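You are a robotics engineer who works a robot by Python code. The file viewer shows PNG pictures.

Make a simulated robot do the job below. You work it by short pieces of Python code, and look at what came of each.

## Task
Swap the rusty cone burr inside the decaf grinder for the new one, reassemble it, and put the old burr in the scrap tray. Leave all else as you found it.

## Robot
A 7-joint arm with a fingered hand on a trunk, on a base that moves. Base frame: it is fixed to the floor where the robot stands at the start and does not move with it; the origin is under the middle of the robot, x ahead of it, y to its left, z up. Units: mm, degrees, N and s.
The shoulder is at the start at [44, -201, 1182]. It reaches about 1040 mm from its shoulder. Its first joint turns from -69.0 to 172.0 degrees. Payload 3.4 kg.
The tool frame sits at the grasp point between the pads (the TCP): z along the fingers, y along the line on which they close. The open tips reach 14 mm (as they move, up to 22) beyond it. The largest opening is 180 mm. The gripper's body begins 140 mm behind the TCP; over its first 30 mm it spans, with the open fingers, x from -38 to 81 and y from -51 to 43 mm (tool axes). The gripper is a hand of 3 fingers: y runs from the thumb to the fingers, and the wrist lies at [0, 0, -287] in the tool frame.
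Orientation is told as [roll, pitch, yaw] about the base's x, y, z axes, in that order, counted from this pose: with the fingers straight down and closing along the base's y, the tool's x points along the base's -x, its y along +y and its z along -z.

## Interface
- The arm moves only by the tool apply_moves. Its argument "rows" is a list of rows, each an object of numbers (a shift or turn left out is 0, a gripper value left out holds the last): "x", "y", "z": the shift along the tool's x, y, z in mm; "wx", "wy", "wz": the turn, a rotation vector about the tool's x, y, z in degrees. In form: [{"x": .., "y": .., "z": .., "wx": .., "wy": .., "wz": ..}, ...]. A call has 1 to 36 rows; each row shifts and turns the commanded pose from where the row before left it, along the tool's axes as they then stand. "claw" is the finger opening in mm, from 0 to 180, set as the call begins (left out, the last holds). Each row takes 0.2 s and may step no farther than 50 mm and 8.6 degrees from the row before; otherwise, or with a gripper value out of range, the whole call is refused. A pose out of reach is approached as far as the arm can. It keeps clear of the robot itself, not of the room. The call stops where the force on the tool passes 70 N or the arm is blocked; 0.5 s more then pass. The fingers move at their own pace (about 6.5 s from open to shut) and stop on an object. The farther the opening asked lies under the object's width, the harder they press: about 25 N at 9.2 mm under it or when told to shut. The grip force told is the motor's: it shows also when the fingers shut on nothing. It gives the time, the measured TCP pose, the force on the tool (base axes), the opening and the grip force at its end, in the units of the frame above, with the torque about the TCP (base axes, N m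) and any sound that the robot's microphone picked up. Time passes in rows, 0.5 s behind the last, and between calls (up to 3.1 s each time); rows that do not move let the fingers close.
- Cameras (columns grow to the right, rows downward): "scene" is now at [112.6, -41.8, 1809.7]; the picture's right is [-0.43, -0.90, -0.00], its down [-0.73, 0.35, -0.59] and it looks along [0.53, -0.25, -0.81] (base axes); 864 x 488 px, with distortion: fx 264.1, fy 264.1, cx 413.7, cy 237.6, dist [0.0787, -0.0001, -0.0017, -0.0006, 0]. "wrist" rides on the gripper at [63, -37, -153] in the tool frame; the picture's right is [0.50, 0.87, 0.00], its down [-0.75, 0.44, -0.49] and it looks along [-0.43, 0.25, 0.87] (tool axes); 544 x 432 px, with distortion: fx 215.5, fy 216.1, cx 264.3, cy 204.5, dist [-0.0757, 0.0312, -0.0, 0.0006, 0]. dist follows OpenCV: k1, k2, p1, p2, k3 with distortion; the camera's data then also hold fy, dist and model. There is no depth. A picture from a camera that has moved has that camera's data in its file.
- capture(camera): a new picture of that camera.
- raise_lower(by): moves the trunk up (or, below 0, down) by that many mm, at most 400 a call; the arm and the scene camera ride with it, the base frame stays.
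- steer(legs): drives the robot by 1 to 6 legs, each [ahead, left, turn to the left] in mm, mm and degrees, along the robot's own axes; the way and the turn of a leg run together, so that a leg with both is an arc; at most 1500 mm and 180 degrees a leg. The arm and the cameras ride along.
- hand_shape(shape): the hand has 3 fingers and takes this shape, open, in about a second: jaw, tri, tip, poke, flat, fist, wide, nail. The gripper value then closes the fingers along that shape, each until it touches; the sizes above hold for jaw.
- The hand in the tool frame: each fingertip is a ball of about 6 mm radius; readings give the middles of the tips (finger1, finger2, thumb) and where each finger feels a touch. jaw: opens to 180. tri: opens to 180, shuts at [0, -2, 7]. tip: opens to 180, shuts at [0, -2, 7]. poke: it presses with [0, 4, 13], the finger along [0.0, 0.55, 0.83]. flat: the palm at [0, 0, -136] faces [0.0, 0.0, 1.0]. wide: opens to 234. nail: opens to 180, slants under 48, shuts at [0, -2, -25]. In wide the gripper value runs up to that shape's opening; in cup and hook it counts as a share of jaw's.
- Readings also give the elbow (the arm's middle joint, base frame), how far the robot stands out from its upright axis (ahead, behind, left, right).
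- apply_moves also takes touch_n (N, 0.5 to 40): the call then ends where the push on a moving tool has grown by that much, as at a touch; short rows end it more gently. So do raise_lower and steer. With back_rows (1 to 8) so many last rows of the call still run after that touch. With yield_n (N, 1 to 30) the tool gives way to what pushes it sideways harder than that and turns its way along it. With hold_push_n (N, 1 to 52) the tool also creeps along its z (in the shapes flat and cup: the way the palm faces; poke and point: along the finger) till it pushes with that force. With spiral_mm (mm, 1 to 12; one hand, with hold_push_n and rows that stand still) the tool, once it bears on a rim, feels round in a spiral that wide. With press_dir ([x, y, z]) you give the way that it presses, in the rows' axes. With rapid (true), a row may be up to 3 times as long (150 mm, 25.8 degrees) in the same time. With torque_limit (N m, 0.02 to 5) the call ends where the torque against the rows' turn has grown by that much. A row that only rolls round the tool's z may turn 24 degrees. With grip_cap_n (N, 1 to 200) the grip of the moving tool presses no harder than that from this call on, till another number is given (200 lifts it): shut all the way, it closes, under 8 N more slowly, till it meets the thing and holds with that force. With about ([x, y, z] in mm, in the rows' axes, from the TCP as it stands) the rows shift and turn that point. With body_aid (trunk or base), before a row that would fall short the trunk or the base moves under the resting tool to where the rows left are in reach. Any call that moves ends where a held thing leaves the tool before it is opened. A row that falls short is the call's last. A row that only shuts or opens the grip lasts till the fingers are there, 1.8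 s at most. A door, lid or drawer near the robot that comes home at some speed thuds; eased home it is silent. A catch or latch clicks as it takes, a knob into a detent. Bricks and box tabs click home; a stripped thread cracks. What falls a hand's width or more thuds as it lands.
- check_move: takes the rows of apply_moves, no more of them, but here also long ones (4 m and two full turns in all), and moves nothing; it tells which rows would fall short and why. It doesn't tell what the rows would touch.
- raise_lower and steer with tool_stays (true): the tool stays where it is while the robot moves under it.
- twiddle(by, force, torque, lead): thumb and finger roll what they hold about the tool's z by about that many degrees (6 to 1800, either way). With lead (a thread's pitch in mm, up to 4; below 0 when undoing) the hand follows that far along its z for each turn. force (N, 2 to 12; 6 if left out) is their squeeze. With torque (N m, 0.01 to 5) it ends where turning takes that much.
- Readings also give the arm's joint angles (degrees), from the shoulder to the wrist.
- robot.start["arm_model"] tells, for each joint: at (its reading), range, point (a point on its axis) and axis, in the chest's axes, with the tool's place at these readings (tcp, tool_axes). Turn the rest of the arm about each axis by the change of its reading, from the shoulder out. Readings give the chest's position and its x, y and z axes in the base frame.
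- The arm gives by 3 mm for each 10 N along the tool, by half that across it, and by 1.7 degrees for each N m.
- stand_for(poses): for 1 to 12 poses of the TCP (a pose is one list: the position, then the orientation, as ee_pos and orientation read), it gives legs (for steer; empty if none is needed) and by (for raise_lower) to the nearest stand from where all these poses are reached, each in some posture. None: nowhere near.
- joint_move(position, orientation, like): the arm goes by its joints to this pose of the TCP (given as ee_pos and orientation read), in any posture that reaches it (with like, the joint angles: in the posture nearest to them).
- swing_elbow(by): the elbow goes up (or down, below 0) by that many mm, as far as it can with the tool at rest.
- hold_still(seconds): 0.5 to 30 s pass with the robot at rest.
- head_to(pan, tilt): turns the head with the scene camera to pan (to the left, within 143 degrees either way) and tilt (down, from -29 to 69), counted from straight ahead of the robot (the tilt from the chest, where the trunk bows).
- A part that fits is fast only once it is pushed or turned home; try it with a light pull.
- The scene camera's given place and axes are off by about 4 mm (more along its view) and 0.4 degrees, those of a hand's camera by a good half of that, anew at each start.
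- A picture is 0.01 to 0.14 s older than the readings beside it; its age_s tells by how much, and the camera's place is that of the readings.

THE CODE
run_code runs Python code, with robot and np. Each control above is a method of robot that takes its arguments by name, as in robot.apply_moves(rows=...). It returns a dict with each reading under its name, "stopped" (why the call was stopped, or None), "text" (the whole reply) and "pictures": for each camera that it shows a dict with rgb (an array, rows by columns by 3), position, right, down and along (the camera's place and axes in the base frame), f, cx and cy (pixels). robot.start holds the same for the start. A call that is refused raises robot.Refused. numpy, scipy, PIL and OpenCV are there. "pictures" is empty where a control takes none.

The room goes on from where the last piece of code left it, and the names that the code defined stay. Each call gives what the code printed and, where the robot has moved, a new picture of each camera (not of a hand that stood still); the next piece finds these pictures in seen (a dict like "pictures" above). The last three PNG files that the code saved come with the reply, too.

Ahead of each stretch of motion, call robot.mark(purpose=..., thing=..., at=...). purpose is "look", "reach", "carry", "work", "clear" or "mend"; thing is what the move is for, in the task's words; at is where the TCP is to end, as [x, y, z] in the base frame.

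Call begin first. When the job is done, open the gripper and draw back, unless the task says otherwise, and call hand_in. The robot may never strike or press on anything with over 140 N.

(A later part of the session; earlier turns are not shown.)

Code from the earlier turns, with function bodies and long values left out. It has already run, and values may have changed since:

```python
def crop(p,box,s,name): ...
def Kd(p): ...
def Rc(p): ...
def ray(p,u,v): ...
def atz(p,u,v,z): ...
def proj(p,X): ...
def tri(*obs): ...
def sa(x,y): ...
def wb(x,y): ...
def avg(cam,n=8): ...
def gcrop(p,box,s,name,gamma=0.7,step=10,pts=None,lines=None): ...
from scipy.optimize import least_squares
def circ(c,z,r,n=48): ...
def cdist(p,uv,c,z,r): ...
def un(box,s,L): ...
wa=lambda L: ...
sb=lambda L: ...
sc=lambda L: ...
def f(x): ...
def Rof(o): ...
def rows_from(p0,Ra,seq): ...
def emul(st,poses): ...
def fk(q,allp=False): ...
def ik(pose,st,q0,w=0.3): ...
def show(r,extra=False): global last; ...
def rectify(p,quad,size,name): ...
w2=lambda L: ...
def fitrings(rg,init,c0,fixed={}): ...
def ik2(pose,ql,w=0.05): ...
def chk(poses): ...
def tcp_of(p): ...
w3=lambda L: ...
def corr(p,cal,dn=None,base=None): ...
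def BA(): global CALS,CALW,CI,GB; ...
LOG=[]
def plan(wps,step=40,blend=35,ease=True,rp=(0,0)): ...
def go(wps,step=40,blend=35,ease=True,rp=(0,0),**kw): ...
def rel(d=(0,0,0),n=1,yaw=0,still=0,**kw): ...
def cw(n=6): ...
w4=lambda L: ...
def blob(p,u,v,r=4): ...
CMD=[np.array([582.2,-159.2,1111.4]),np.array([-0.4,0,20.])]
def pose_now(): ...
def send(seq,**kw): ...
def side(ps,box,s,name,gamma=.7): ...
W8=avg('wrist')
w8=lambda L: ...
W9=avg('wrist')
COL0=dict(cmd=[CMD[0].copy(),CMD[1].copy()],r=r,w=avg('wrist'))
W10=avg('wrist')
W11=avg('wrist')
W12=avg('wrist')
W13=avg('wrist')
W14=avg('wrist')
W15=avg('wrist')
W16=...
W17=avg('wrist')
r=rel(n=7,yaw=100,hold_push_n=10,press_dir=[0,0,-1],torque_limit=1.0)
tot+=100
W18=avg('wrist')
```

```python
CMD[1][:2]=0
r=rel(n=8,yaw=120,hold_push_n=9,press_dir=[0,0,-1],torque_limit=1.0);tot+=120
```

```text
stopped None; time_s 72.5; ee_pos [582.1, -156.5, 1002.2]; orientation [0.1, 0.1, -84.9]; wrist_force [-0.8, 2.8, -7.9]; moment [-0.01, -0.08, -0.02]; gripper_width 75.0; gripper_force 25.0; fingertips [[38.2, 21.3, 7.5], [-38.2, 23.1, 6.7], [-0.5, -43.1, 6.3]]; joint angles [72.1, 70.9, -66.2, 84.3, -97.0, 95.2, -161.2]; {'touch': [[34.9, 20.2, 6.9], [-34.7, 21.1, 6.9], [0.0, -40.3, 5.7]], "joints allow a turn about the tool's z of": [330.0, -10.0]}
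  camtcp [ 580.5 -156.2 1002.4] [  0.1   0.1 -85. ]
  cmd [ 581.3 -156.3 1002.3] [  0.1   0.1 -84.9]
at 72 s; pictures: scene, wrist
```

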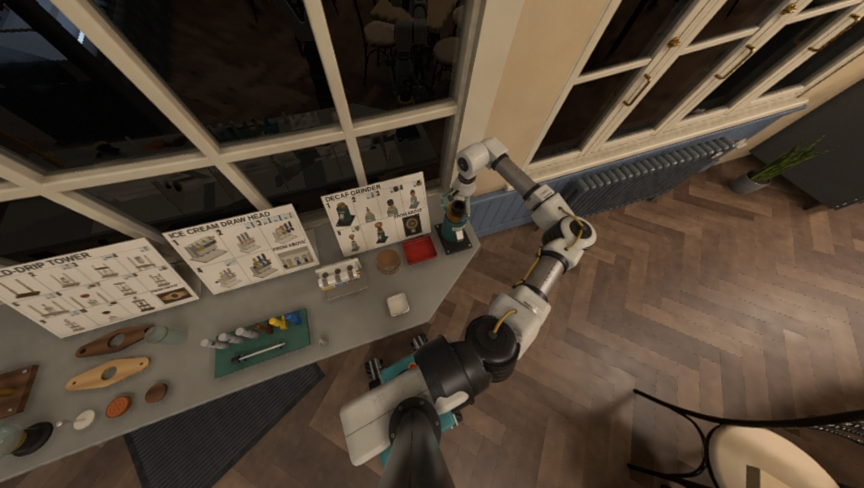

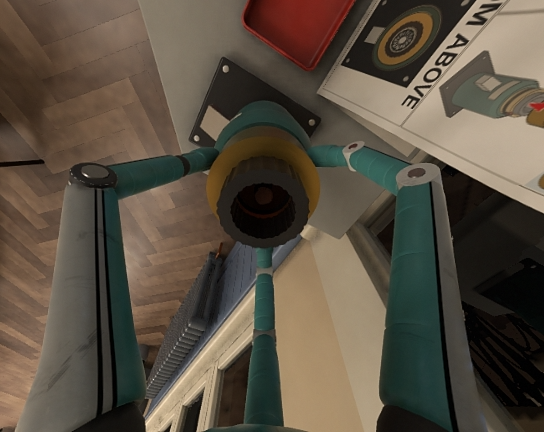

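```python
W19=avg('wrist')
side([W12,W15,W19],(200,95,330,255),4,'a.png',.5)
from scipy.ndimage import map_coordinates,gaussian_filter
def edgefit(p,c,z,rad,free='z',rng=3.0,angs=None,it=3):
    g=gaussian_filter(p['rgb'].astype(float),(0.6,0.6,0));x=np.array([c[0],c[1],z if free=='z' else rad],float)
    t=np.radians(np.arange(0,360,4) if angs is None else angs)
    for k in range(it):
        zz,rr=(x[2],rad) if free=='z' else (z,x[2]);uv=[]
        ds=np.arange(-rng,rng+.01,.1)
        for a in t:
            q=proj(p,np.c_[x[0]+(rr+ds)*np.cos(a),x[1]+(rr+ds)*np.sin(a),np.full(len(ds),zz)])
            v=np.array([map_coordinates(g[...,ch],[q[:,1],q[:,0]],order=1) for ch in range(3)])
            e=gaussian_filter(np.linalg.norm(np.gradient(v,axis=1),axis=0),4);uv.append(q[e.argmax()])
        f=lambda d:cdist(p,uv,(x+d-1)[:2],*(((x+d-1)[2],rad) if free=='z' else (z,(x+d-1)[2])))
        s=least_squares(f,np.ones(3),diff_step=1e-2,loss='cauchy',f_scale=.5);x=x+s.x-1;rng=max(1.5,rng*.7)
    return x,round(float(np.median(abs(s.fun))),2)
for n,p,z in [(0,W9,1032),(320,W12,1034),(320,W13,1034),(640,W15,1036),(640,W16,1036),(840,W18,1037),(960,W19,1038)]:
    print(n,edgefit(corr(p,CALW),GB,z,28.4))
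```

```text
0 (array([ 582.1, -157.1, 1034.6]), 0.37)
320 (array([ 581.6, -156.4, 1033.8]), 0.46)
320 (array([ 581.3, -157.1, 1036.3]), 0.42)
640 (array([ 580.7, -155.9, 1038.9]), 0.47)
640 (array([ 580.9, -157.9, 1037.1]), 0.46)
840 (array([ 581.5, -155.6, 1037.2]), 0.42)
960 (array([ 580. , -156.7, 1039.2]), 0.48)
at 72 s; pictures: a.png
```

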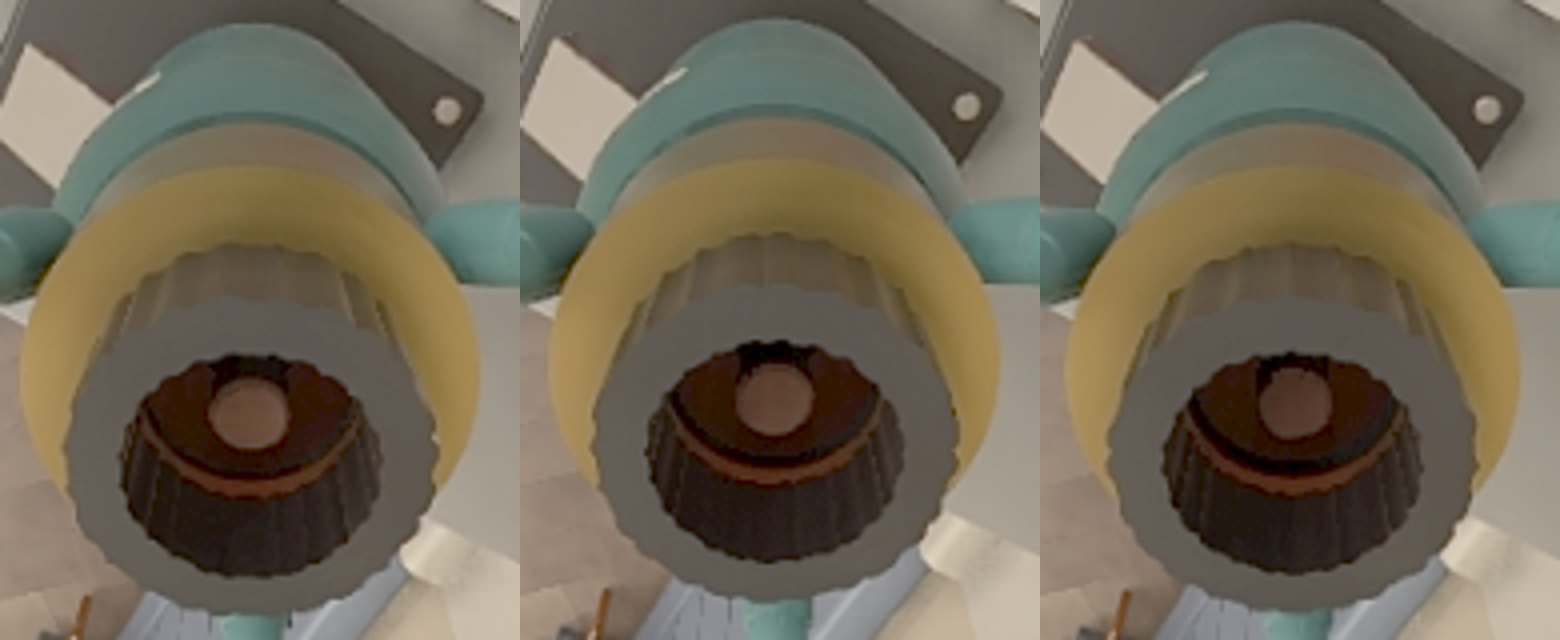

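```python
CMD[0]=np.array([581.8,-156.4,1004.5]);CMD[1]=np.array([0,0,275.])
r=rel((0,0,-2),n=1,claw=92)
r=rel(n=14,yaw=-320)
r=rel(n=1,claw=65)
W20=avg('wrist');COL4=r
for a in (100,110,110):
    CMD[1][:2]=0
    r=rel(n=7,yaw=a,hold_push_n=8,press_dir=[0,0,-1],torque_limit=1.0);tot+=a
    if r['stopped'] or r['ee_pos'][2]>1009 or r['wrist_force'][2]>-5: break
print(tot)
```

```text
stopped None; time_s 73.3; ee_pos [582.4, -157.0, 1004.6]; orientation [0.2, 0.1, -85.2]; wrist_force [-0.8, -0.7, -0.4]; moment [0.0, -0.02, 0.0]; gripper_width 83.6; gripper_force 0.1; fingertips [[41.0, 24.4, 7.0], [-40.4, 24.1, 7.4], [0.2, -48.9, 6.2]]; joint angles [72.3, 70.7, -66.2, 83.9, -97.0, 95.5, -161.3]; {"joints allow a turn about the tool's z of": [330.0, -10.0]}
  camtcp [ 581.3 -156.8 1004.3] [ -0.    0.1 -85. ]
  cmd [ 581.8 -156.4 1002.5] [  0.   0. -85.]
stopped None; time_s 76.9; ee_pos [580.9, -156.8, 1004.0]; orientation [0.2, 0.1, -45.4]; wrist_force [-0.1, -0.3, -0.3]; moment [-0.01, -0.01, -0.01]; gripper_width 91.8; gripper_force 0.0; fingertips [[45.5, 25.5, 7.1], [-45.1, 25.9, 7.0], [-0.9, -52.0, 6.5]]; joint angles [66.4, 69.9, -58.2, 84.0, -99.2, 97.6, 158.7]; {"joints allow a turn about the tool's z of": [10.0, -330.0]}
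  camtcp [ 581.  -156.8 1005. ] [  0.2   0.2 -45.5]
  cmd [ 581.8 -156.4 1002.5] [  0.   0. -45.]
stopped None; time_s 78.0; ee_pos [580.8, -158.3, 1004.2]; orientation [0.4, 0.2, -45.3]; wrist_force [-2.1, -2.1, -0.9]; moment [0.06, -0.07, -0.01]; gripper_width 74.2; gripper_force 25.0; fingertips [[37.7, 22.2, 6.8], [-38.2, 21.8, 6.6], [1.4, -41.7, 5.7]]; joint angles [66.3, 70.0, -58.2, 84.1, -99.1, 97.4, 158.5]; {'mean force': [-0.43, -0.66, 0.14], 'touch': [[34.6, 21.0, 6.5], [-36.6, 21.4, 7.8], [0.3, -39.0, 6.6]], "joints allow a turn about the tool's z of": [10.0, -330.0]}
  camtcp [ 579.5 -155.8 1003.6] [  0.2   0.2 -45.4]
  cmd [ 581.8 -156.4 1002.5] [  0.   0. -45.]
stopped None; time_s 80.0; ee_pos [583.8, -157.8, 1003.6]; orientation [0.2, -0.2, 55.1]; wrist_force [3.4, -0.8, -6.8]; moment [-0.01, 0.14, -0.06]; gripper_width 74.2; gripper_force 24.8; fingertips [[37.9, 22.9, 6.8], [-38.6, 21.9, 7.6], [1.4, -41.7, 5.7]]; joint angles [67.2, 70.0, -59.1, 84.2, -99.0, 97.6, 58.5]; {'touch': [[35.4, 21.4, 7.6], [-36.8, 21.0, 6.8], [0.5, -39.5, 5.8]], "joints allow a turn about the tool's z of": [110.0, -230.0]}
  camtcp [ 583.1 -155.6 1005.8] [ 0.2 -0.2 55. ]
  cmd [ 583.5 -156.7 1004.7] [ 0.2 -0.2 55.1]
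stopped None; time_s 82.1; ee_pos [581.9, -155.8, 1013.0]; orientation [-0.3, 0.0, 164.8]; wrist_force [2.0, 1.5, -1.7]; moment [0.03, -0.05, -0.03]; gripper_width 74.3; gripper_force 24.8; fingertips [[38.9, 21.9, 6.9], [-38.0, 22.4, 7.0], [-0.5, -41.1, 5.9]]; joint angles [68.5, 70.1, -59.8, 84.1, -98.6, 98.0, -51.4]; {'touch': [[35.4, 20.5, 7.2], [-35.2, 22.0, 6.5], [0.2, -38.0, 5.7]], "joints allow a turn about the tool's z of": [220.0, -120.0]}
  camtcp [ 581.1 -156.6 1013.3] [ -0.3   0.1 164.8]
  cmd [ 581.5 -156.2 1013.2] [ -0.3   0.  164.8]
1170
at 82 s; pictures: scene, wrist
```

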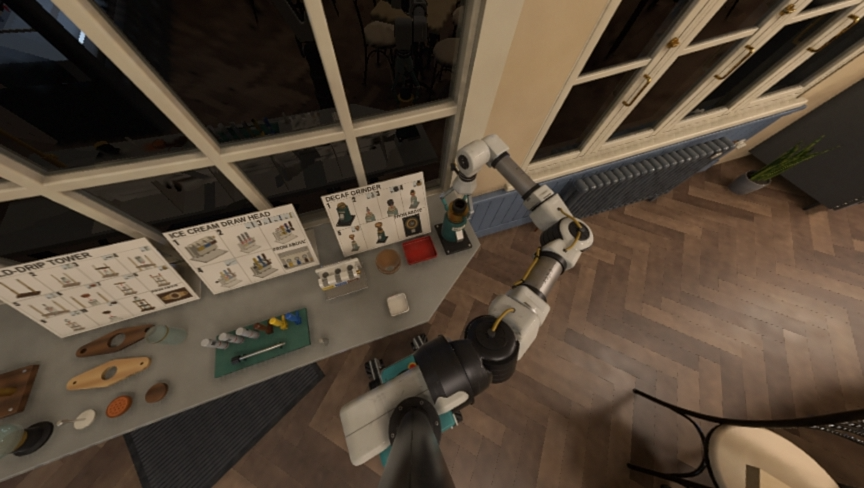

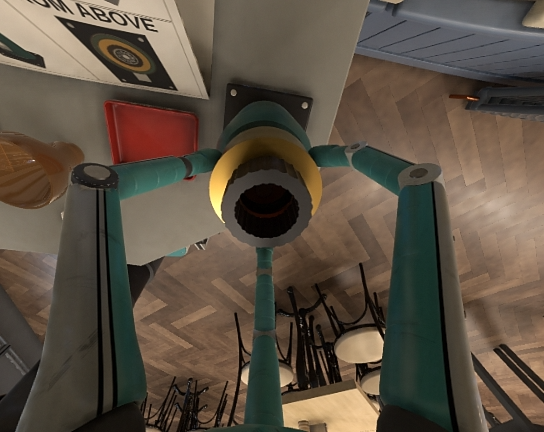

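```python
COLFREE=dict(r=r,w=avg('wrist'))
robot.mark(purpose='carry',thing='decaf grinder collar',at=[370,45,830])
CMD[0]=np.array([581.6,-156.3,1013.6]);CMD[1]=np.array([-0.1,0,164.8])
r=rel((0,0,35),n=7,touch_n=8)
if not r['stopped']:
    r=go([(581.6,-156.3,1085,165),(370,45,1040,165),(370,45,850,165)],step=40,blend=70)
    W21=cw()
```

```text
stopped None; time_s 84.0; ee_pos [581.8, -156.8, 1048.9]; orientation [-0.4, -0.1, 164.9]; wrist_force [0.6, 0.3, -2.6]; moment [-0.03, -0.01, 0.02]; gripper_width 74.0; gripper_force 25.1; fingertips [[38.2, 22.9, 7.1], [-38.0, 22.4, 7.0], [-0.5, -41.1, 5.9]]; joint angles [71.7, 69.7, -58.4, 83.8, -98.1, 102.4, -51.4]; {'touch': [[35.4, 21.9, 6.9], [-35.4, 21.4, 6.6], [0.2, -37.9, 5.4]], "joints allow a turn about the tool's z of": [220.0, -120.0]}
  camtcp [ 581.1 -155.9 1048.3] [ -0.4  -0.  164.8]
  cmd [ 581.6 -156.3 1048.6] [ -0.1   0.  164.8]
stopped None; time_s 87.3; ee_pos [369.3, 44.0, 852.7]; orientation [0.0, 0.0, 164.8]; wrist_force [-0.3, -0.1, -2.4]; moment [0.0, 0.03, -0.01]; gripper_width 74.0; gripper_force 24.8; fingertips [[38.2, 22.9, 7.1], [-38.0, 22.4, 7.0], [-0.5, -41.1, 5.9]]; joint angles [51.3, 62.3, -70.2, 121.7, -113.3, 86.1, -5.6]; {'touch': [[34.8, 22.2, 6.8], [-35.3, 22.6, 6.7], [0.8, -38.7, 5.0]], "joints allow a turn about the tool's z of": [180.0, -170.0]}
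  camtcp [369.2  43.6 851.2] [ -0.   -0.1 164.8]
  cmd [370.  45. 850.] [  0.   0. 165.]
at 87 s; pictures: scene, wrist
```

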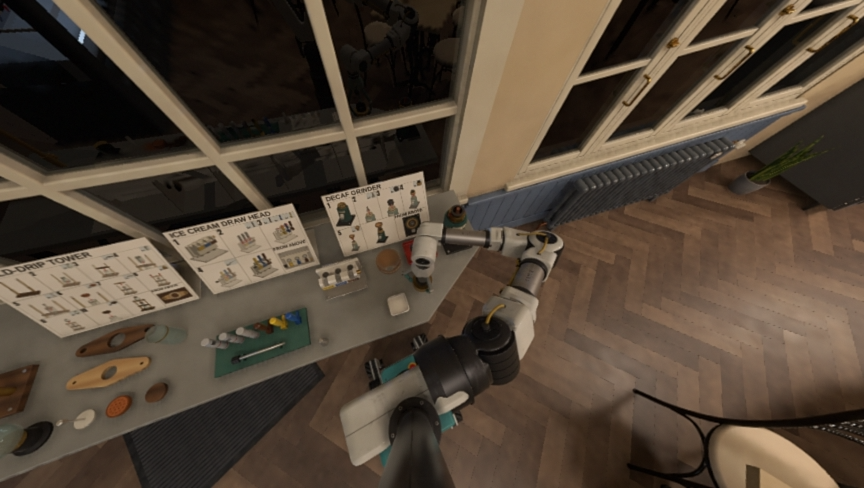

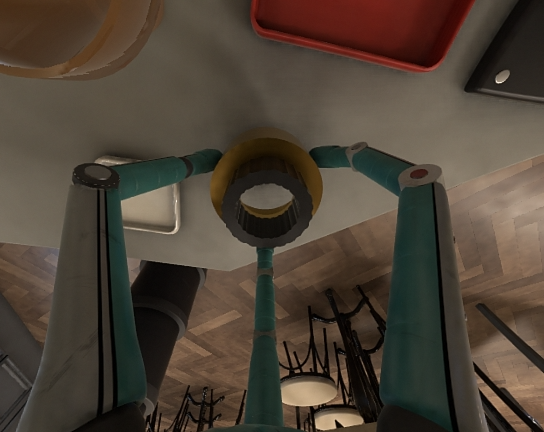

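```python
def down(dz,step=2.0,touch=2.5,**kw):
    p,o=pose_now()
    r=rel((0,0,-dz),n=int(np.ceil(dz/step)),touch_n=touch,**kw)
    if r['stopped']: CMD[0][:2]=p[:2];CMD[1]=o
    return r
r=down(32)
if r['stopped'] and r['ee_pos'][2]<842:
    CPARK=[CMD[0].copy(),CMD[1].copy()]
    robot.mark(purpose='clear',thing='decaf grinder collar',at=[370,45,930])
    r=rel(n=1,claw=94);W22=avg('wrist')
S4=corr(avg('scene'),CALS)
gcrop(S4,(435,190,480,235),16,'a.png',step=0,gamma=.5)
```

```text
stopped stopped in row 12: the force on the tool changed by as much as was asked; the commanded pose now lies on the row's line, as far along as the tool got; time_s 90.2; ee_pos [369.1, 45.1, 830.2]; orientation [0.1, 0.1, 164.8]; wrist_force [0.7, -0.3, -1.4]; moment [-0.03, -0.04, -0.01]; gripper_width 73.5; gripper_force 25.0; fingertips [[38.4, 23.6, 7.5], [-37.7, 24.3, 6.6], [0.8, -41.0, 7.1]]; joint angles [49.6, 61.6, -71.2, 120.2, -115.5, 84.1, -6.0]; {'touch': [[34.1, 22.1, 6.8], [-35.6, 23.1, 6.6], [0.1, -37.9, 7.1]], "joints allow a turn about the tool's z of": [200.0, -170.0], 'stopped in row 12': "the force on the tool changed by as much as was asked; the commanded pose now lies on the row's line, as far along as the tool got"}
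  camtcp [369.   43.8 829.5] [  0.    0.  164.9]
  cmd [369.1  44.5 829.8] [  0.1   0.1 164.8]
stopped None; time_s 91.4; ee_pos [369.6, 45.5, 830.1]; orientation [0.0, 0.0, 164.8]; wrist_force [0.1, -0.7, 0.9]; moment [0.0, -0.02, -0.03]; gripper_width 94.3; gripper_force 0.1; fingertips [[47.0, 28.3, 7.4], [-46.5, 28.5, 7.7], [-0.2, -54.0, 7.3]]; joint angles [49.6, 61.5, -71.1, 120.1, -115.4, 84.1, -6.1]; {'mean force': [-0.14, -0.2, -0.35], "joints allow a turn about the tool's z of": [200.0, -170.0]}
  camtcp [370.4  44.6 830.6] [  0.   -0.  164.8]
  cmd [370.   45.  829.8] [  0.   0. 165.]
at 91 s; pictures: scene, wrist, a.png
```

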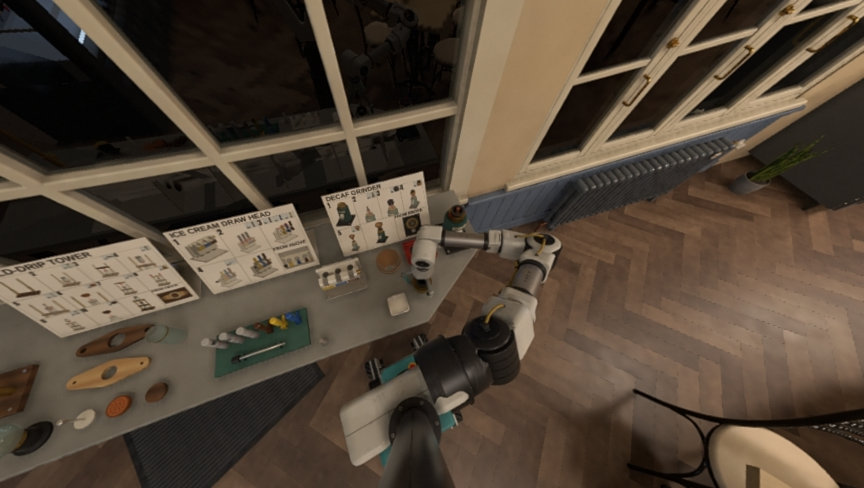

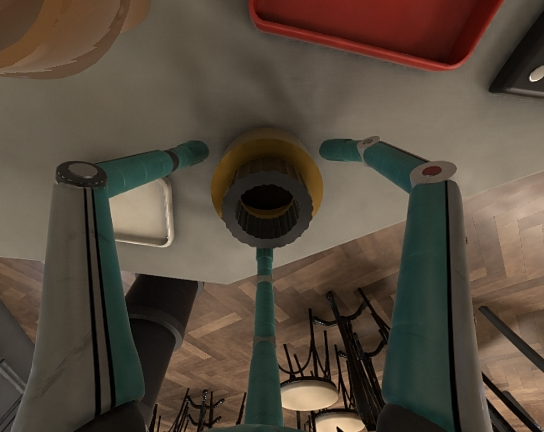

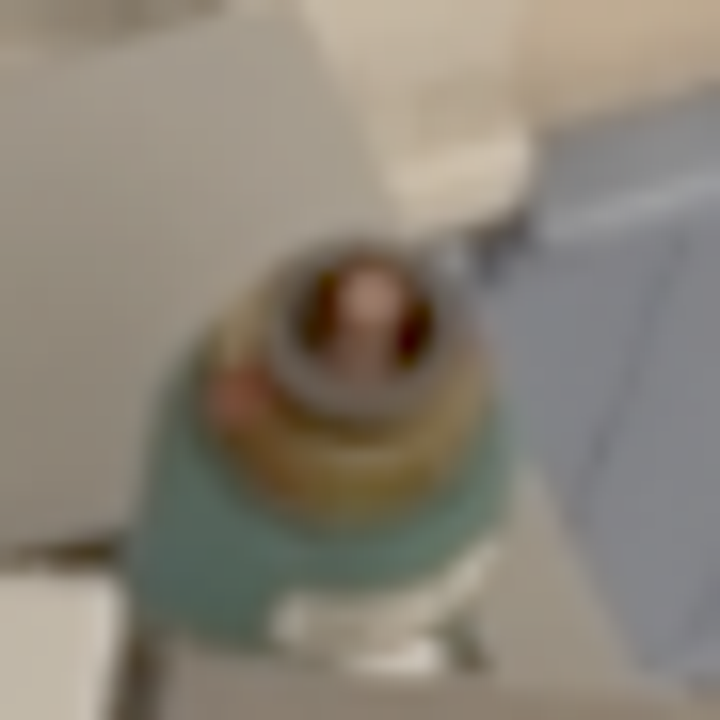

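```python
robot.mark(purpose='reach',thing='ring burr of the decaf grinder',at=[582,-156,1000])
r=go([(370,45,1000,163),(520,-98,1075,157),(581.8,-156.3,1060,155),(581.8,-156.3,1030,155)],step=42,blend=60)
W23=avg('wrist')
gcrop(corr(W23,CALW),(205,100,325,220),9,'a.png',gamma=.5)
```

```text
stopped None; time_s 94.8; ee_pos [578.7, -158.8, 1029.7]; orientation [-0.2, -0.1, 155.1]; wrist_force [0.2, 0.0, 1.0]; moment [-0.05, 0.01, -0.01]; gripper_width 93.3; gripper_force 0.1; fingertips [[46.7, 27.0, 7.2], [-46.5, 27.2, 6.5], [-0.2, -54.0, 7.3]]; joint angles [69.0, 70.0, -57.8, 84.2, -98.7, 100.8, -41.7]; {"joints allow a turn about the tool's z of": [210.0, -130.0]}
  camtcp [ 578.8 -157.7 1030.1] [ -0.2  -0.2 155.2]
  cmd [ 581.8 -156.3 1030. ] [  0.   0. 155.]
at 95 s; pictures: scene, wrist, a.png
```

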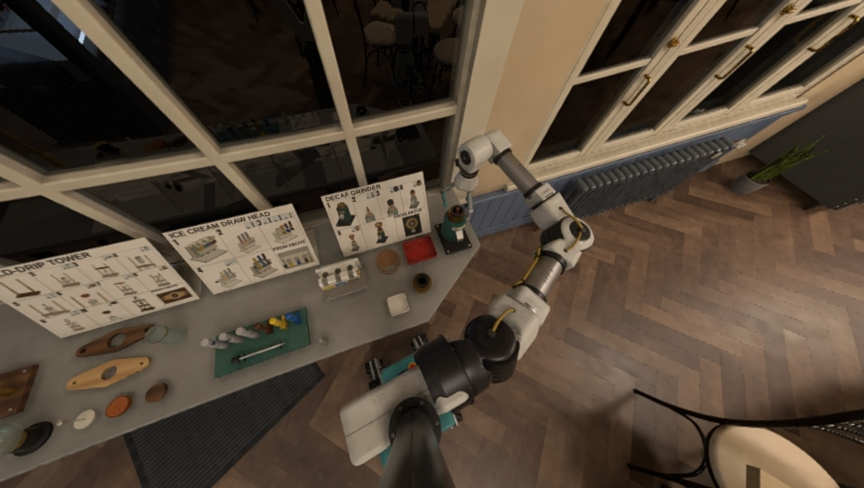

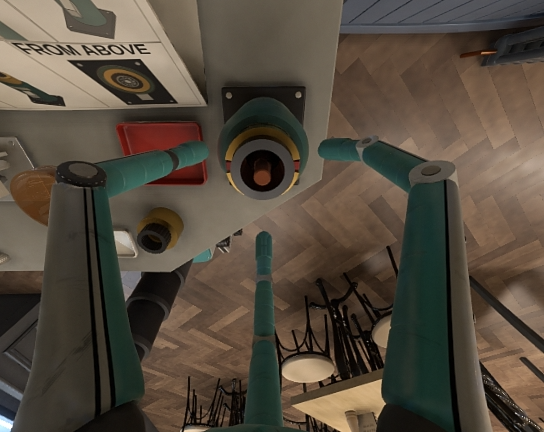

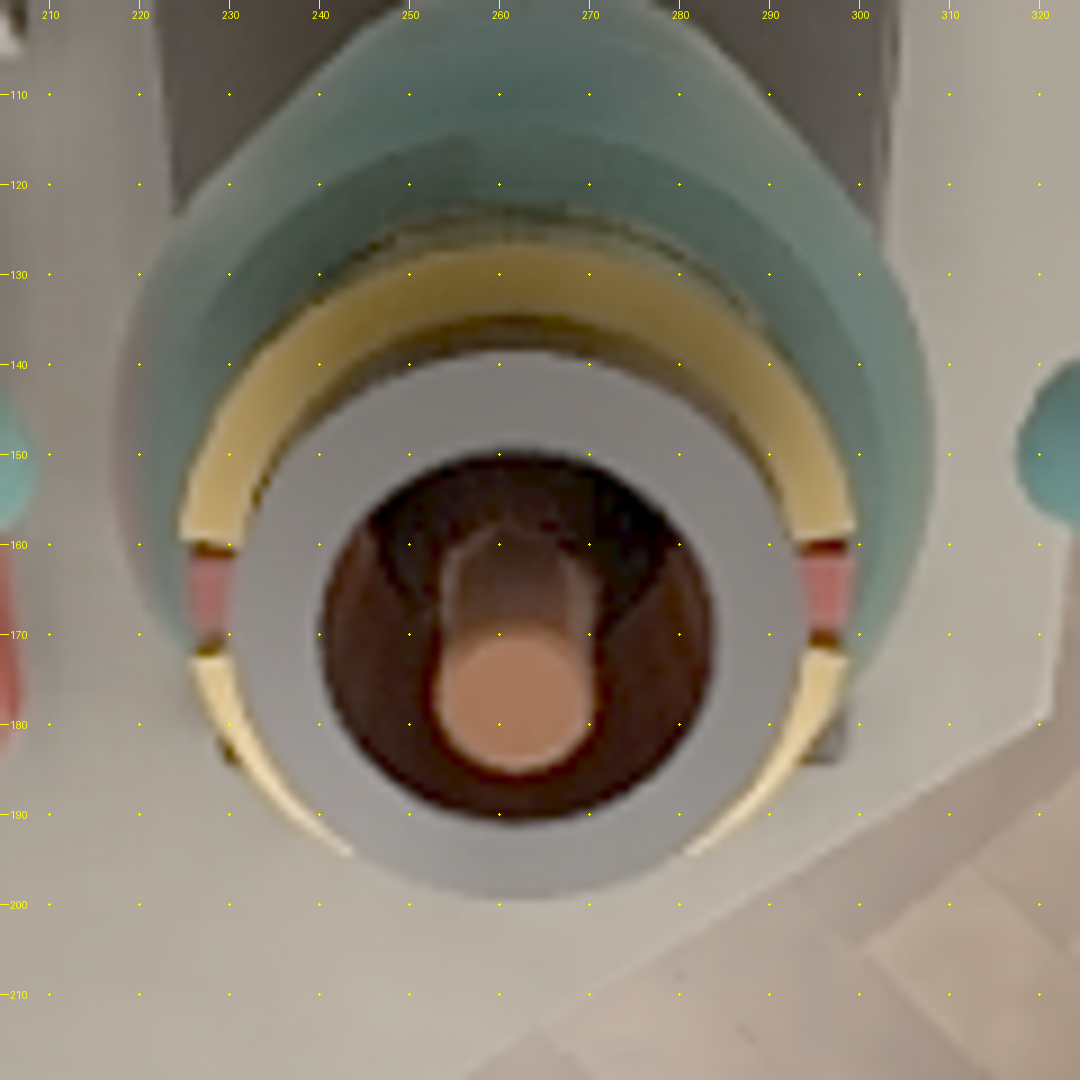

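```python
w23=lambda L:un((205,100),9,L)
p=corr(W23,CALW)
R23={'ringtop':w23([(228,620),(255,505),(330,410),(420,366),(515,350),(620,368),(705,415),(775,505),(805,620),(780,745),(700,842),(515,900),(340,843),(255,745)]),
'ringin':w23([(319,635),(375,510),(515,449),(655,505),(717,635),(660,770),(515,826),(375,770)]),
'housetop':w23([(180,535),(215,415),(300,315),(400,262),(515,242),(640,265),(740,322),(820,420),(855,530),(846,665),(192,665)]),
'housein':w23([(265,470),(330,385),(420,332),(515,314),(620,334),(710,390),(770,470)]),
'stem':w23([(437,702),(460,655),(516,634),(572,655),(595,702),(572,752),(516,773),(460,752)]),
'bodytop':w23([(200,325),(290,220),(400,155),(515,133),(660,160),(780,245),(860,360)])}
for n,uv in R23.items():
    print(n,end=' ')
    for z in (960,975,985,995,1005,1015):
        X=np.array([atz(p,*q,z)[:2] for q in uv]);s=least_squares(lambda x:np.linalg.norm(X-x[:2],axis=1)-x[2],[582,-156,20]);print(z,s.x,end=' ')
    print()
print(atz(p,*blob(W23,298.5,95),812.5))
def rustc(p,u,v):
    a=p['rgb'].astype(float)[...,0];
    for _ in range(3):
        yy,xx=np.mgrid[int(v)-13:int(v)+14,int(u)-13:int(u)+14];b=a[yy,xx];m=((xx-u)**2+(yy-v)**2<150)&(b>.62*np.percentile(b,92));u=xx[m].mean();v=yy[m].mean()
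    return u,v
obs=[(corr(q,CALW),*rustc(q,*uv)) for q,uv in [(W8,(264,169)),(COL0['w'],(262,200)),(W10,(263,199)),(W11,(262,200)),(W12,(262,198)),(W13,(263,196)),(W14,(264,195)),(W23,(262,177.7))]]
print(tri(*obs))
```

```text
ringtop 960 [ 564.5 -156.6   34.8] 975 [ 570.2 -156.4   32.5] 985 [ 574.  -156.2   30.9] 995 [ 577.8 -156.    29.3] 1005 [ 581.7 -155.8   27.7] 1015 [ 585.5 -155.6   26.1] 
ringin 960 [ 564.1 -156.8   23.8] 975 [ 569.8 -156.5   22.2] 985 [ 573.7 -156.3   21.1] 995 [ 577.5 -156.1   20. ] 1005 [ 581.3 -155.9   19. ] 1015 [ 585.2 -155.7   17.9] 
housetop 960 [ 570.6 -156.3   40.4] 975 [ 575.9 -156.    37.6] 985 [ 579.4 -155.9   35.8] 995 [ 583.  -155.7   33.9] 1005 [ 586.5 -155.5   32.1] 1015 [ 590.  -155.3   30.3] 
housein 960 [ 570.3 -156.4   32.9] 975 [ 575.6 -156.1   30.6] 985 [ 579.2 -155.9   29.1] 995 [ 582.7 -155.7   27.6] 1005 [ 586.3 -155.6   26.1] 1015 [ 589.8 -155.4   24.6] 
stem 960 [ 556.7 -157.2    9.3] 975 [ 563.  -156.9    8.7] 985 [ 567.1 -156.7    8.3] 995 [ 571.3 -156.5    7.9] 1005 [ 575.5 -156.3    7.4] 1015 [ 579.6 -156.     7. ] 
bodytop 960 [ 580.1 -156.1   41.9] 975 [ 584.8 -155.8   39.1] 985 [ 587.9 -155.7   37.2] 995 [ 591.  -155.5   35.2] 1005 [ 594.1 -155.3   33.3] 1015 [ 597.2 -155.2   31.4] 
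[ 638.1 -204.7  812.5]
(array([ 581.5, -156.3, 1017.1]), [0.1, 0.1, 0.5, 1.0, 0.5, 1.0, 0.9, 0.5])
at 95 s; pictures: none, as the robot has not moved
```

```python
r=go([(581.8,-156.3,1004.5,155)],step=9,claw=68)
W24=avg('wrist');p=corr(W24,CALW)
print(edgefit(p,(581.5,-156.2),1003,28.0),edgefit(p,(581.5,-156.2),1003,19.2),edgefit(corr(W23,CALW),(581.5,-156.2),1003,28.0),edgefit(corr(W23,CALW),(581.5,-156.2),1003,19.2))
print(r['chest position'],LOG[-2]['chest position'])
gcrop(p,(180,100,350,260),6,'a.png',gamma=.5,step=0)
```

```text
stopped None; time_s 96.1; ee_pos [580.8, -157.5, 1004.7]; orientation [-0.2, -0.1, 155.1]; wrist_force [-0.3, -0.3, 0.1]; moment [-0.02, 0.0, 0.01]; gripper_width 67.6; gripper_force 0.1; fingertips [[35.3, 21.0, 6.9], [-35.6, 21.0, 6.6], [-0.2, -40.3, 7.8]]; joint angles [66.7, 69.8, -58.5, 83.9, -99.1, 97.8, -41.8]; {"joints allow a turn about the tool's z of": [210.0, -130.0]}
  camtcp [ 580.7 -157.8 1004.1] [ -0.2  -0.2 155.1]
  cmd [ 581.8 -156.3 1004.5] [  0.   0. 155.]
(array([ 580.9, -157.1, 1001.9]), 0.12) (array([ 581.2, -157. , 1002.8]), 0.0) (array([ 580.6, -155.9, 1002.5]), 0.13) (array([ 580.9, -155.9, 1003.8]), 0.09)
[-11.4, 175.4, 1301.3] [-11.4, 175.5, 1301.3]
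at 96 s; pictures: scene, wrist, a.png
```

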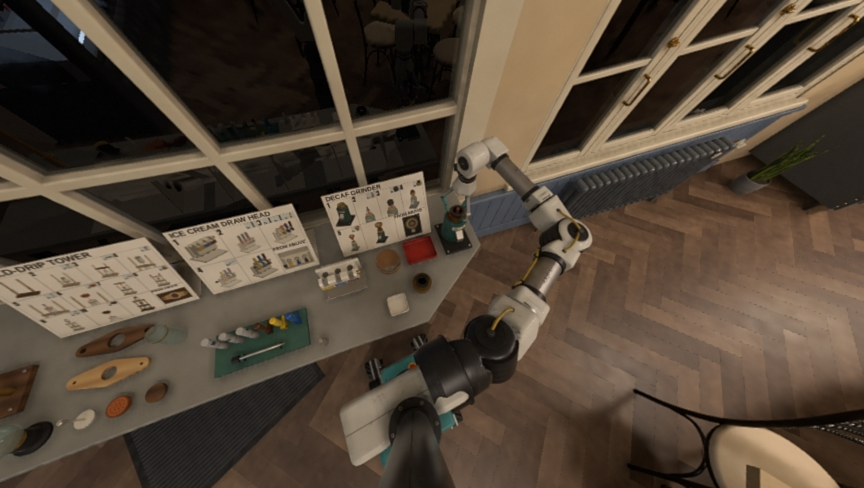

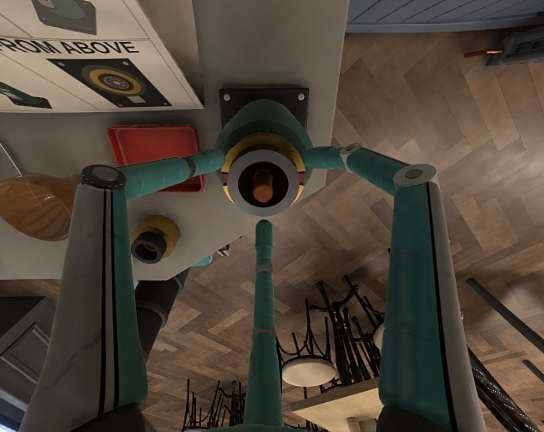

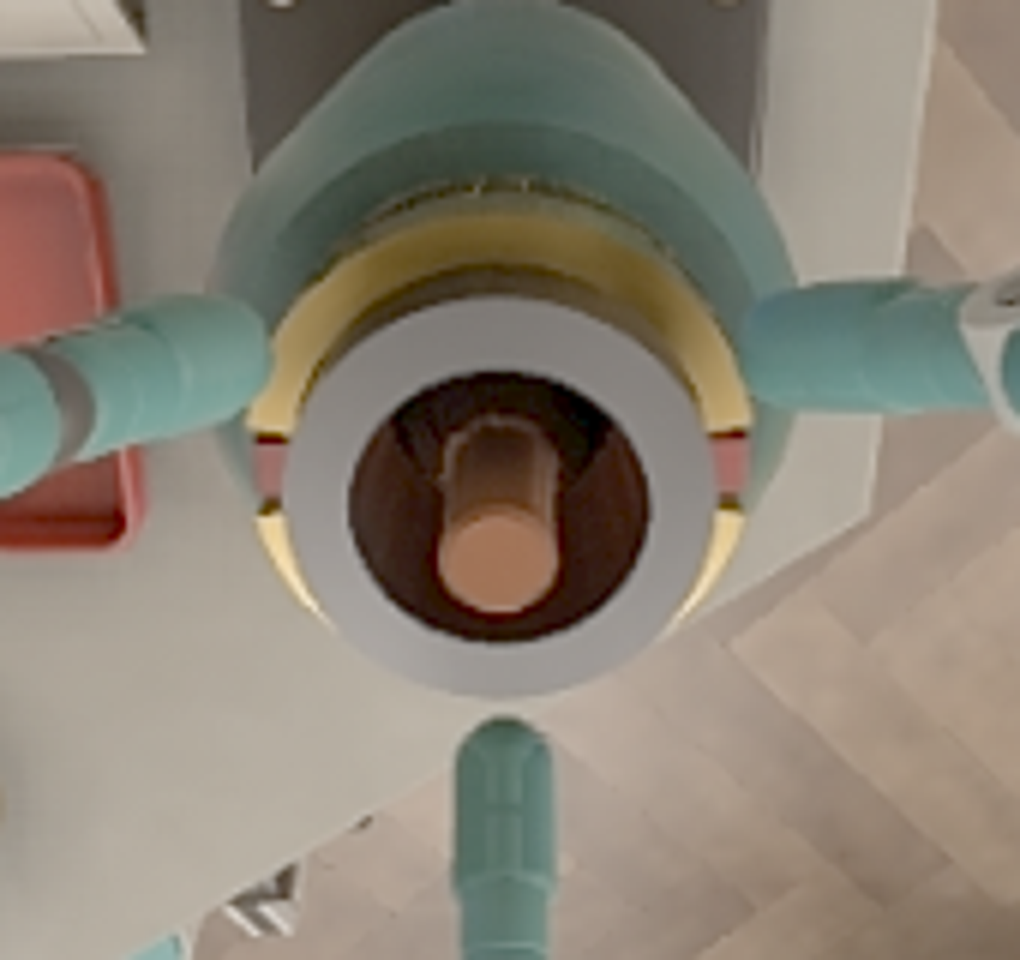

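```python
r=rel((0.1,0.6,-1.2),n=1,still=5,claw=42,grip_cap_n=16)
RING0=dict(cmd=[CMD[0].copy(),CMD[1].copy()],r=r,w=avg('wrist'))
if r['gripper_force']>10 and 46<r['gripper_width']<58:
    robot.mark(purpose='carry',thing='ring burr of the decaf grinder',at=[420,-70,840])
    r=rel((0,0,65),n=13,touch_n=8)
    RING1=dict(cmd=[CMD[0].copy(),CMD[1].copy()],r=r,w=avg('wrist'))
    side([RING0['w'],RING1['w']],(200,100,330,240),5,'a.png',.5)
    gcrop(corr(avg('scene'),CALS),(435,170,490,235),14,'b.png',step=0,gamma=.5)
```

```text
stopped None; time_s 97.4; ee_pos [582.0, -155.8, 1001.5]; orientation [-0.1, -0.1, 155.1]; wrist_force [1.1, 1.4, -0.1]; moment [-0.04, 0.04, 0.03]; gripper_width 48.7; gripper_force 16.2; fingertips [[26.6, 15.9, 7.4], [-25.7, 15.7, 6.7], [-0.4, -29.8, 7.5]]; joint angles [66.6, 69.7, -58.5, 83.9, -99.2, 97.7, -41.7]; {'mean force': [0.37, 0.75, 0.27], 'touch': [[24.2, 13.8, 6.7], [-23.8, 14.3, 7.1], [-0.3, -26.3, 7.4]], "joints allow a turn about the tool's z of": [210.0, -130.0]}
  camtcp [ 581.8 -154.2 1001.9] [ -0.3  -0.1 155. ]
  cmd [ 581.9 -155.7 1003.3] [  0.   0. 155.]
stopped None; time_s 100.7; ee_pos [583.5, -157.0, 1067.8]; orientation [-0.2, -0.1, 155.0]; wrist_force [-0.7, 1.5, -2.8]; moment [-0.01, 0.0, -0.01]; gripper_width 48.7; gripper_force 15.8; fingertips [[26.6, 15.9, 7.4], [-25.7, 15.7, 6.7], [-0.4, -29.8, 7.5]]; joint angles [72.7, 68.8, -56.2, 83.1, -98.8, 105.8, -41.9]; {'touch': [[23.7, 14.4, 7.4], [-23.6, 13.8, 6.9], [0.1, -26.2, 6.3]], "joints allow a turn about the tool's z of": [210.0, -130.0]}
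  camtcp [ 581.1 -156.8 1068.2] [ -0.2  -0.3 155.1]
  cmd [ 581.9 -155.7 1068.3] [  0.   0. 155.]
at 101 s; pictures: scene, wrist, a.png, b.png
```

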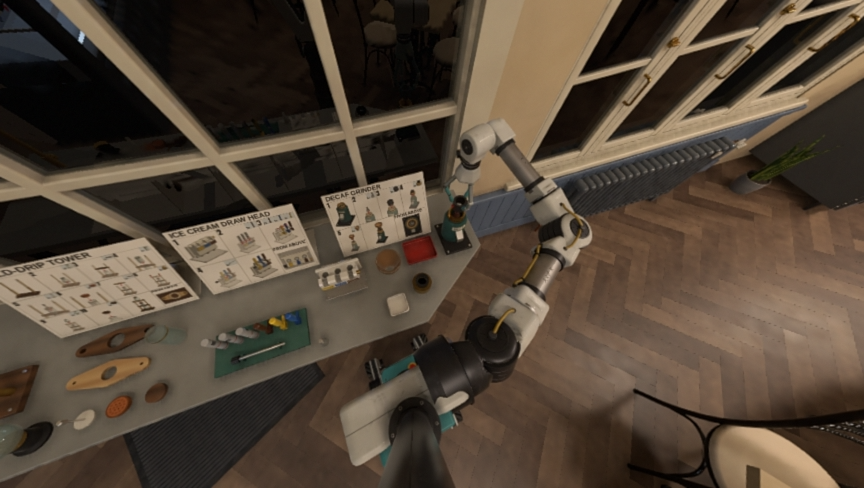

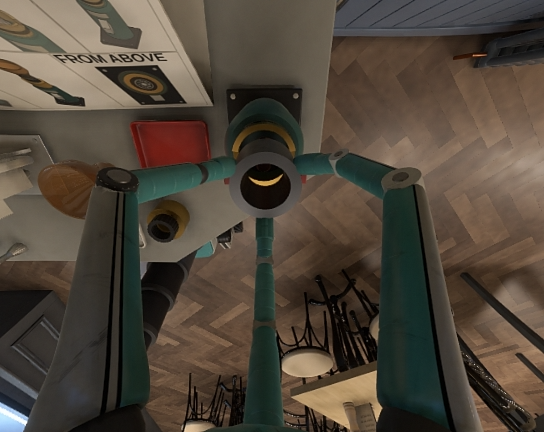

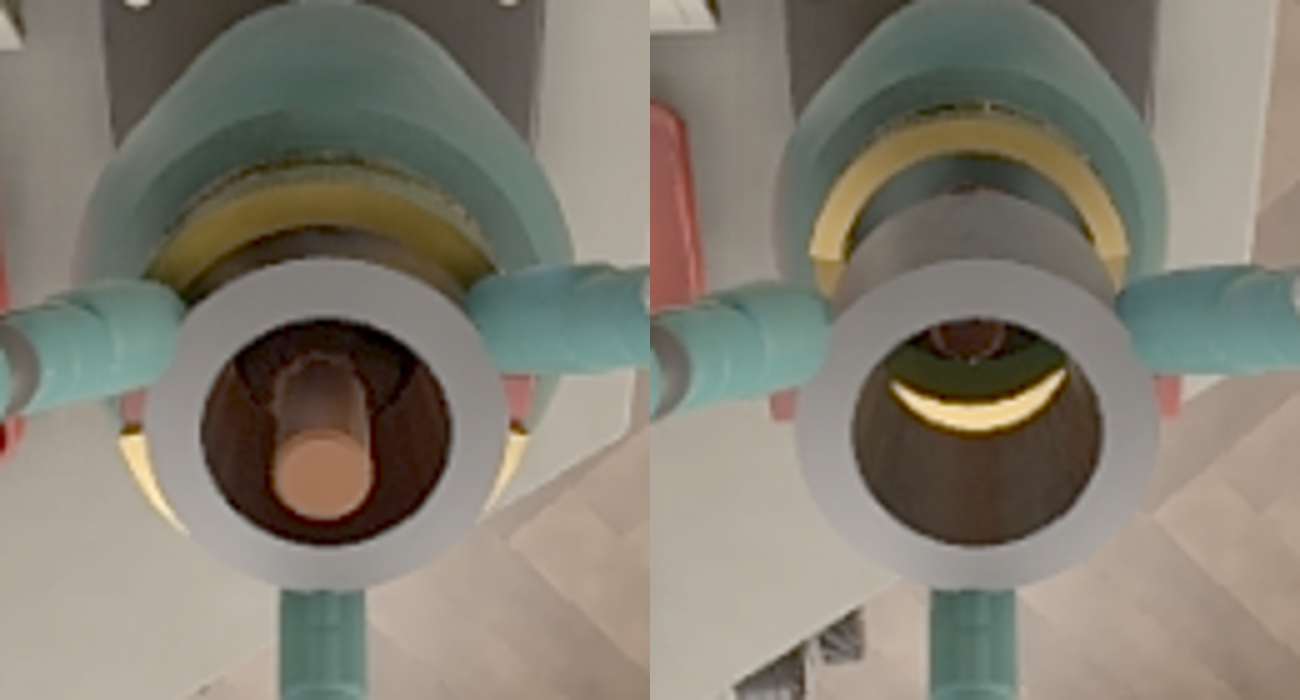

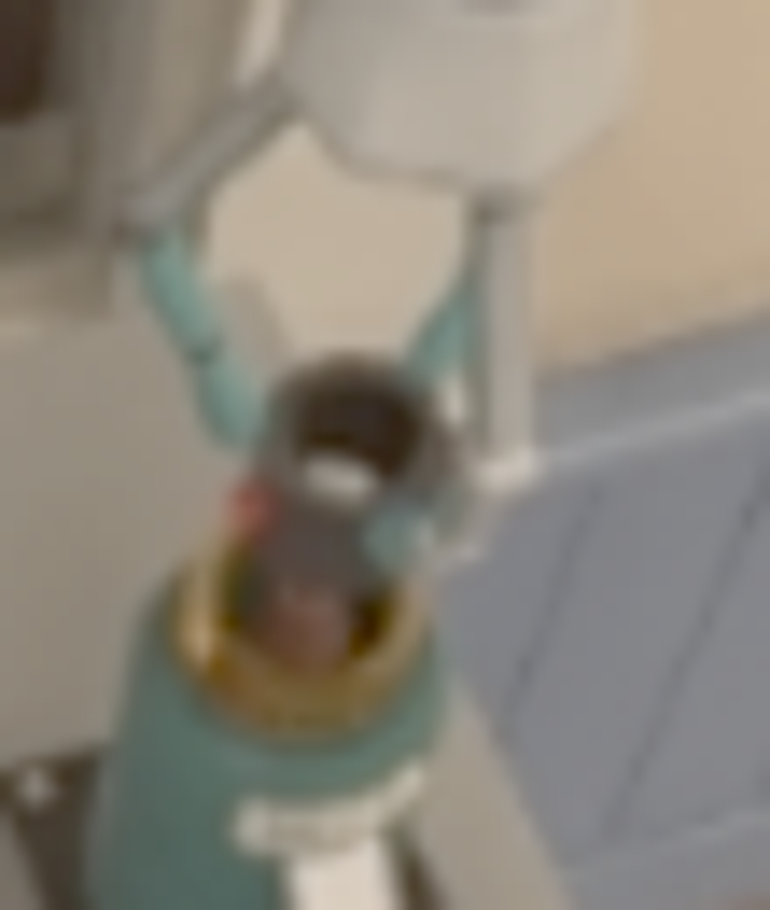

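```python
r=go([(581.9,-155.7,1092,155),(420,-70,1060,155),(420,-70,858,155)],step=38,blend=60)
if not r['stopped']:
    r=down(30)
    if r['stopped'] and 830<r['ee_pos'][2]<850:
        RPARK=[CMD[0].copy(),CMD[1].copy()];W25=avg('wrist')
        robot.mark(purpose='clear',thing='ring burr of the decaf grinder',at=[420,-70,930])
        r=rel(n=1,claw=68);W26=avg('wrist')
        side([RING1['w'],W25,W26],(200,110,330,240),4,'a.png',.5)
```

```text
stopped None; time_s 103.8; ee_pos [418.6, -70.9, 858.1]; orientation [-0.2, -0.1, 155.1]; wrist_force [0.3, -1.5, -3.0]; moment [0.01, 0.0, -0.04]; gripper_width 48.8; gripper_force 16.0; fingertips [[26.6, 15.9, 7.4], [-25.7, 15.7, 6.7], [-0.4, -29.8, 7.5]]; joint angles [50.0, 76.8, -68.0, 113.6, -105.5, 77.3, -16.2]; {'touch': [[24.1, 13.6, 7.4], [-22.6, 14.4, 6.7], [0.0, -25.9, 7.2]], "joints allow a turn about the tool's z of": [190.0, -150.0]}
  camtcp [418.1 -70.8 857.9] [ -0.3  -0.3 155.1]
  cmd [420. -70. 858.] [  0.   0. 155.]
stopped stopped in row 10: the force on the tool changed by as much as was asked; the commanded pose now lies on the row's line, as far along as the tool got; time_s 106.3; ee_pos [421.6, -70.5, 842.7]; orientation [-0.2, -0.1, 155.0]; wrist_force [1.6, 0.3, -3.0]; moment [0.01, 0.01, -0.02]; gripper_width 49.1; gripper_force 16.3; fingertips [[26.6, 15.9, 7.4], [-25.6, 15.3, 7.3], [-0.4, -29.8, 7.5]]; joint angles [48.8, 75.8, -68.5, 112.4, -106.6, 75.9, -16.3]; {'touch': [[24.5, 14.2, 6.5], [-23.5, 14.2, 7.3], [-0.4, -25.9, 7.8]], "joints allow a turn about the tool's z of": [190.0, -150.0], 'stopped in row 10': "the force on the tool changed by as much as was asked; the commanded pose now lies on the row's line, as far along as the tool got"}
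  camtcp [420.4 -70.2 841.5] [ -0.3  -0.2 155.1]
  cmd [421.  -70.3 842.1] [ -0.2  -0.1 155.1]
stopped None; time_s 107.4; ee_pos [420.4, -70.4, 841.7]; orientation [-0.2, -0.1, 155.1]; wrist_force [-0.1, 0.1, 0.3]; moment [0.0, 0.03, 0.0]; gripper_width 68.0; gripper_force 0.1; fingertips [[35.6, 20.4, 6.8], [-33.8, 20.4, 7.1], [0.1, -39.1, 7.0]]; joint angles [48.7, 76.0, -68.6, 112.5, -106.7, 75.8, -16.3]; {'mean force': [0.18, 0.01, -0.09], "joints allow a turn about the tool's z of": [190.0, -150.0]}
  camtcp [418.5 -70.3 842.8] [ -0.1  -0.2 155. ]
  cmd [420.  -70.  842.1] [  0.   0. 155.]
at 107 s; pictures: scene, wrist, a.png
```

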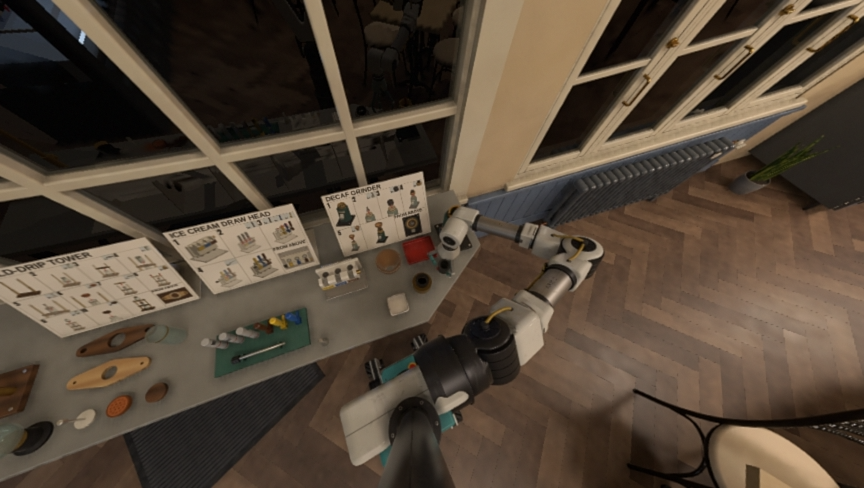

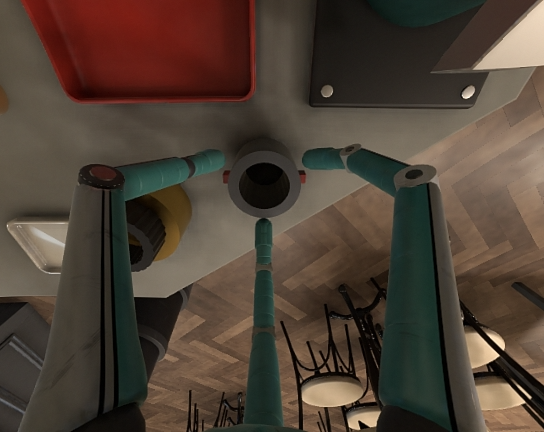

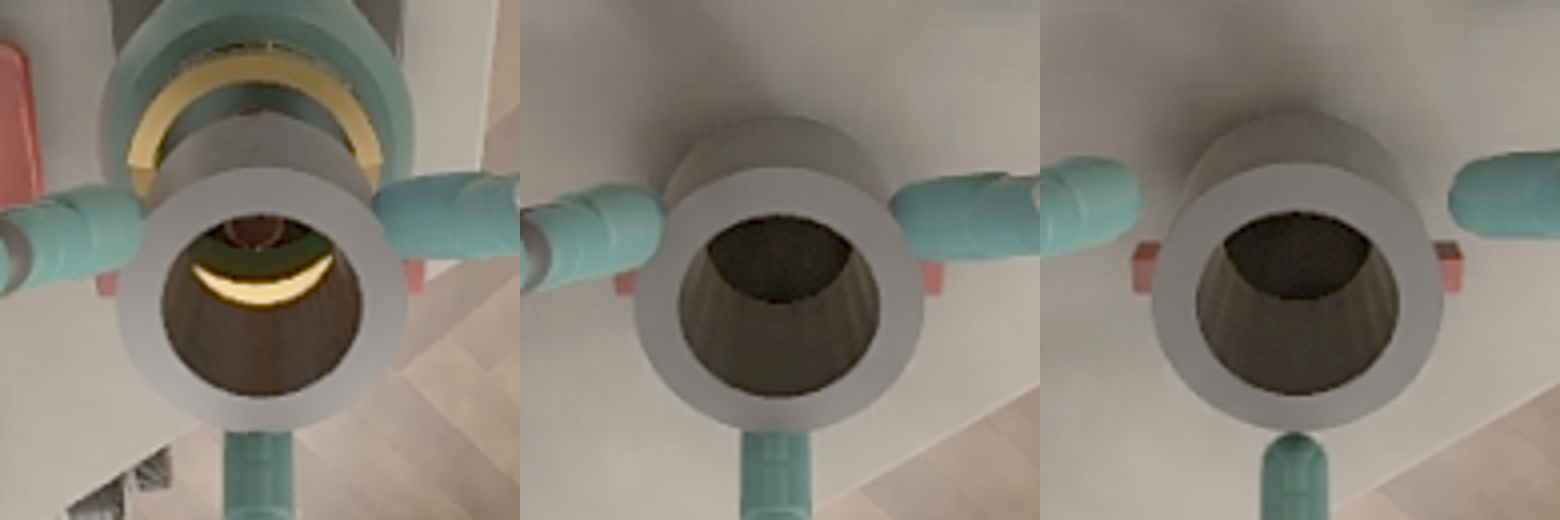

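```python
robot.mark(purpose='reach',thing='rusty cone burr',at=[582,-156,1012])
r=go([(420,-70,1065,155),(582,-155.7,1070,155),(582,-155.7,1036,155)],step=42,blend=65)
W27=avg('wrist')
gcrop(corr(W27,CALW),(215,105,315,205),10,'a.png',gamma=.5)
```

```text
stopped None; time_s 110.4; ee_pos [582.0, -157.7, 1035.5]; orientation [-0.2, -0.1, 155.1]; wrist_force [0.3, 0.9, 0.0]; moment [-0.01, 0.01, 0.02]; gripper_width 68.1; gripper_force 0.2; fingertips [[33.8, 19.7, 7.4], [-33.8, 20.4, 7.1], [0.1, -39.1, 7.0]]; joint angles [68.4, 69.2, -56.0, 83.7, -99.4, 101.9, -41.9]; {"joints allow a turn about the tool's z of": [210.0, -130.0]}
  camtcp [ 580.7 -156.2 1036.2] [ -0.2  -0.2 155. ]
  cmd [ 582.  -155.7 1036. ] [  0.   0. 155.]
at 110 s; pictures: scene, wrist, a.png
```

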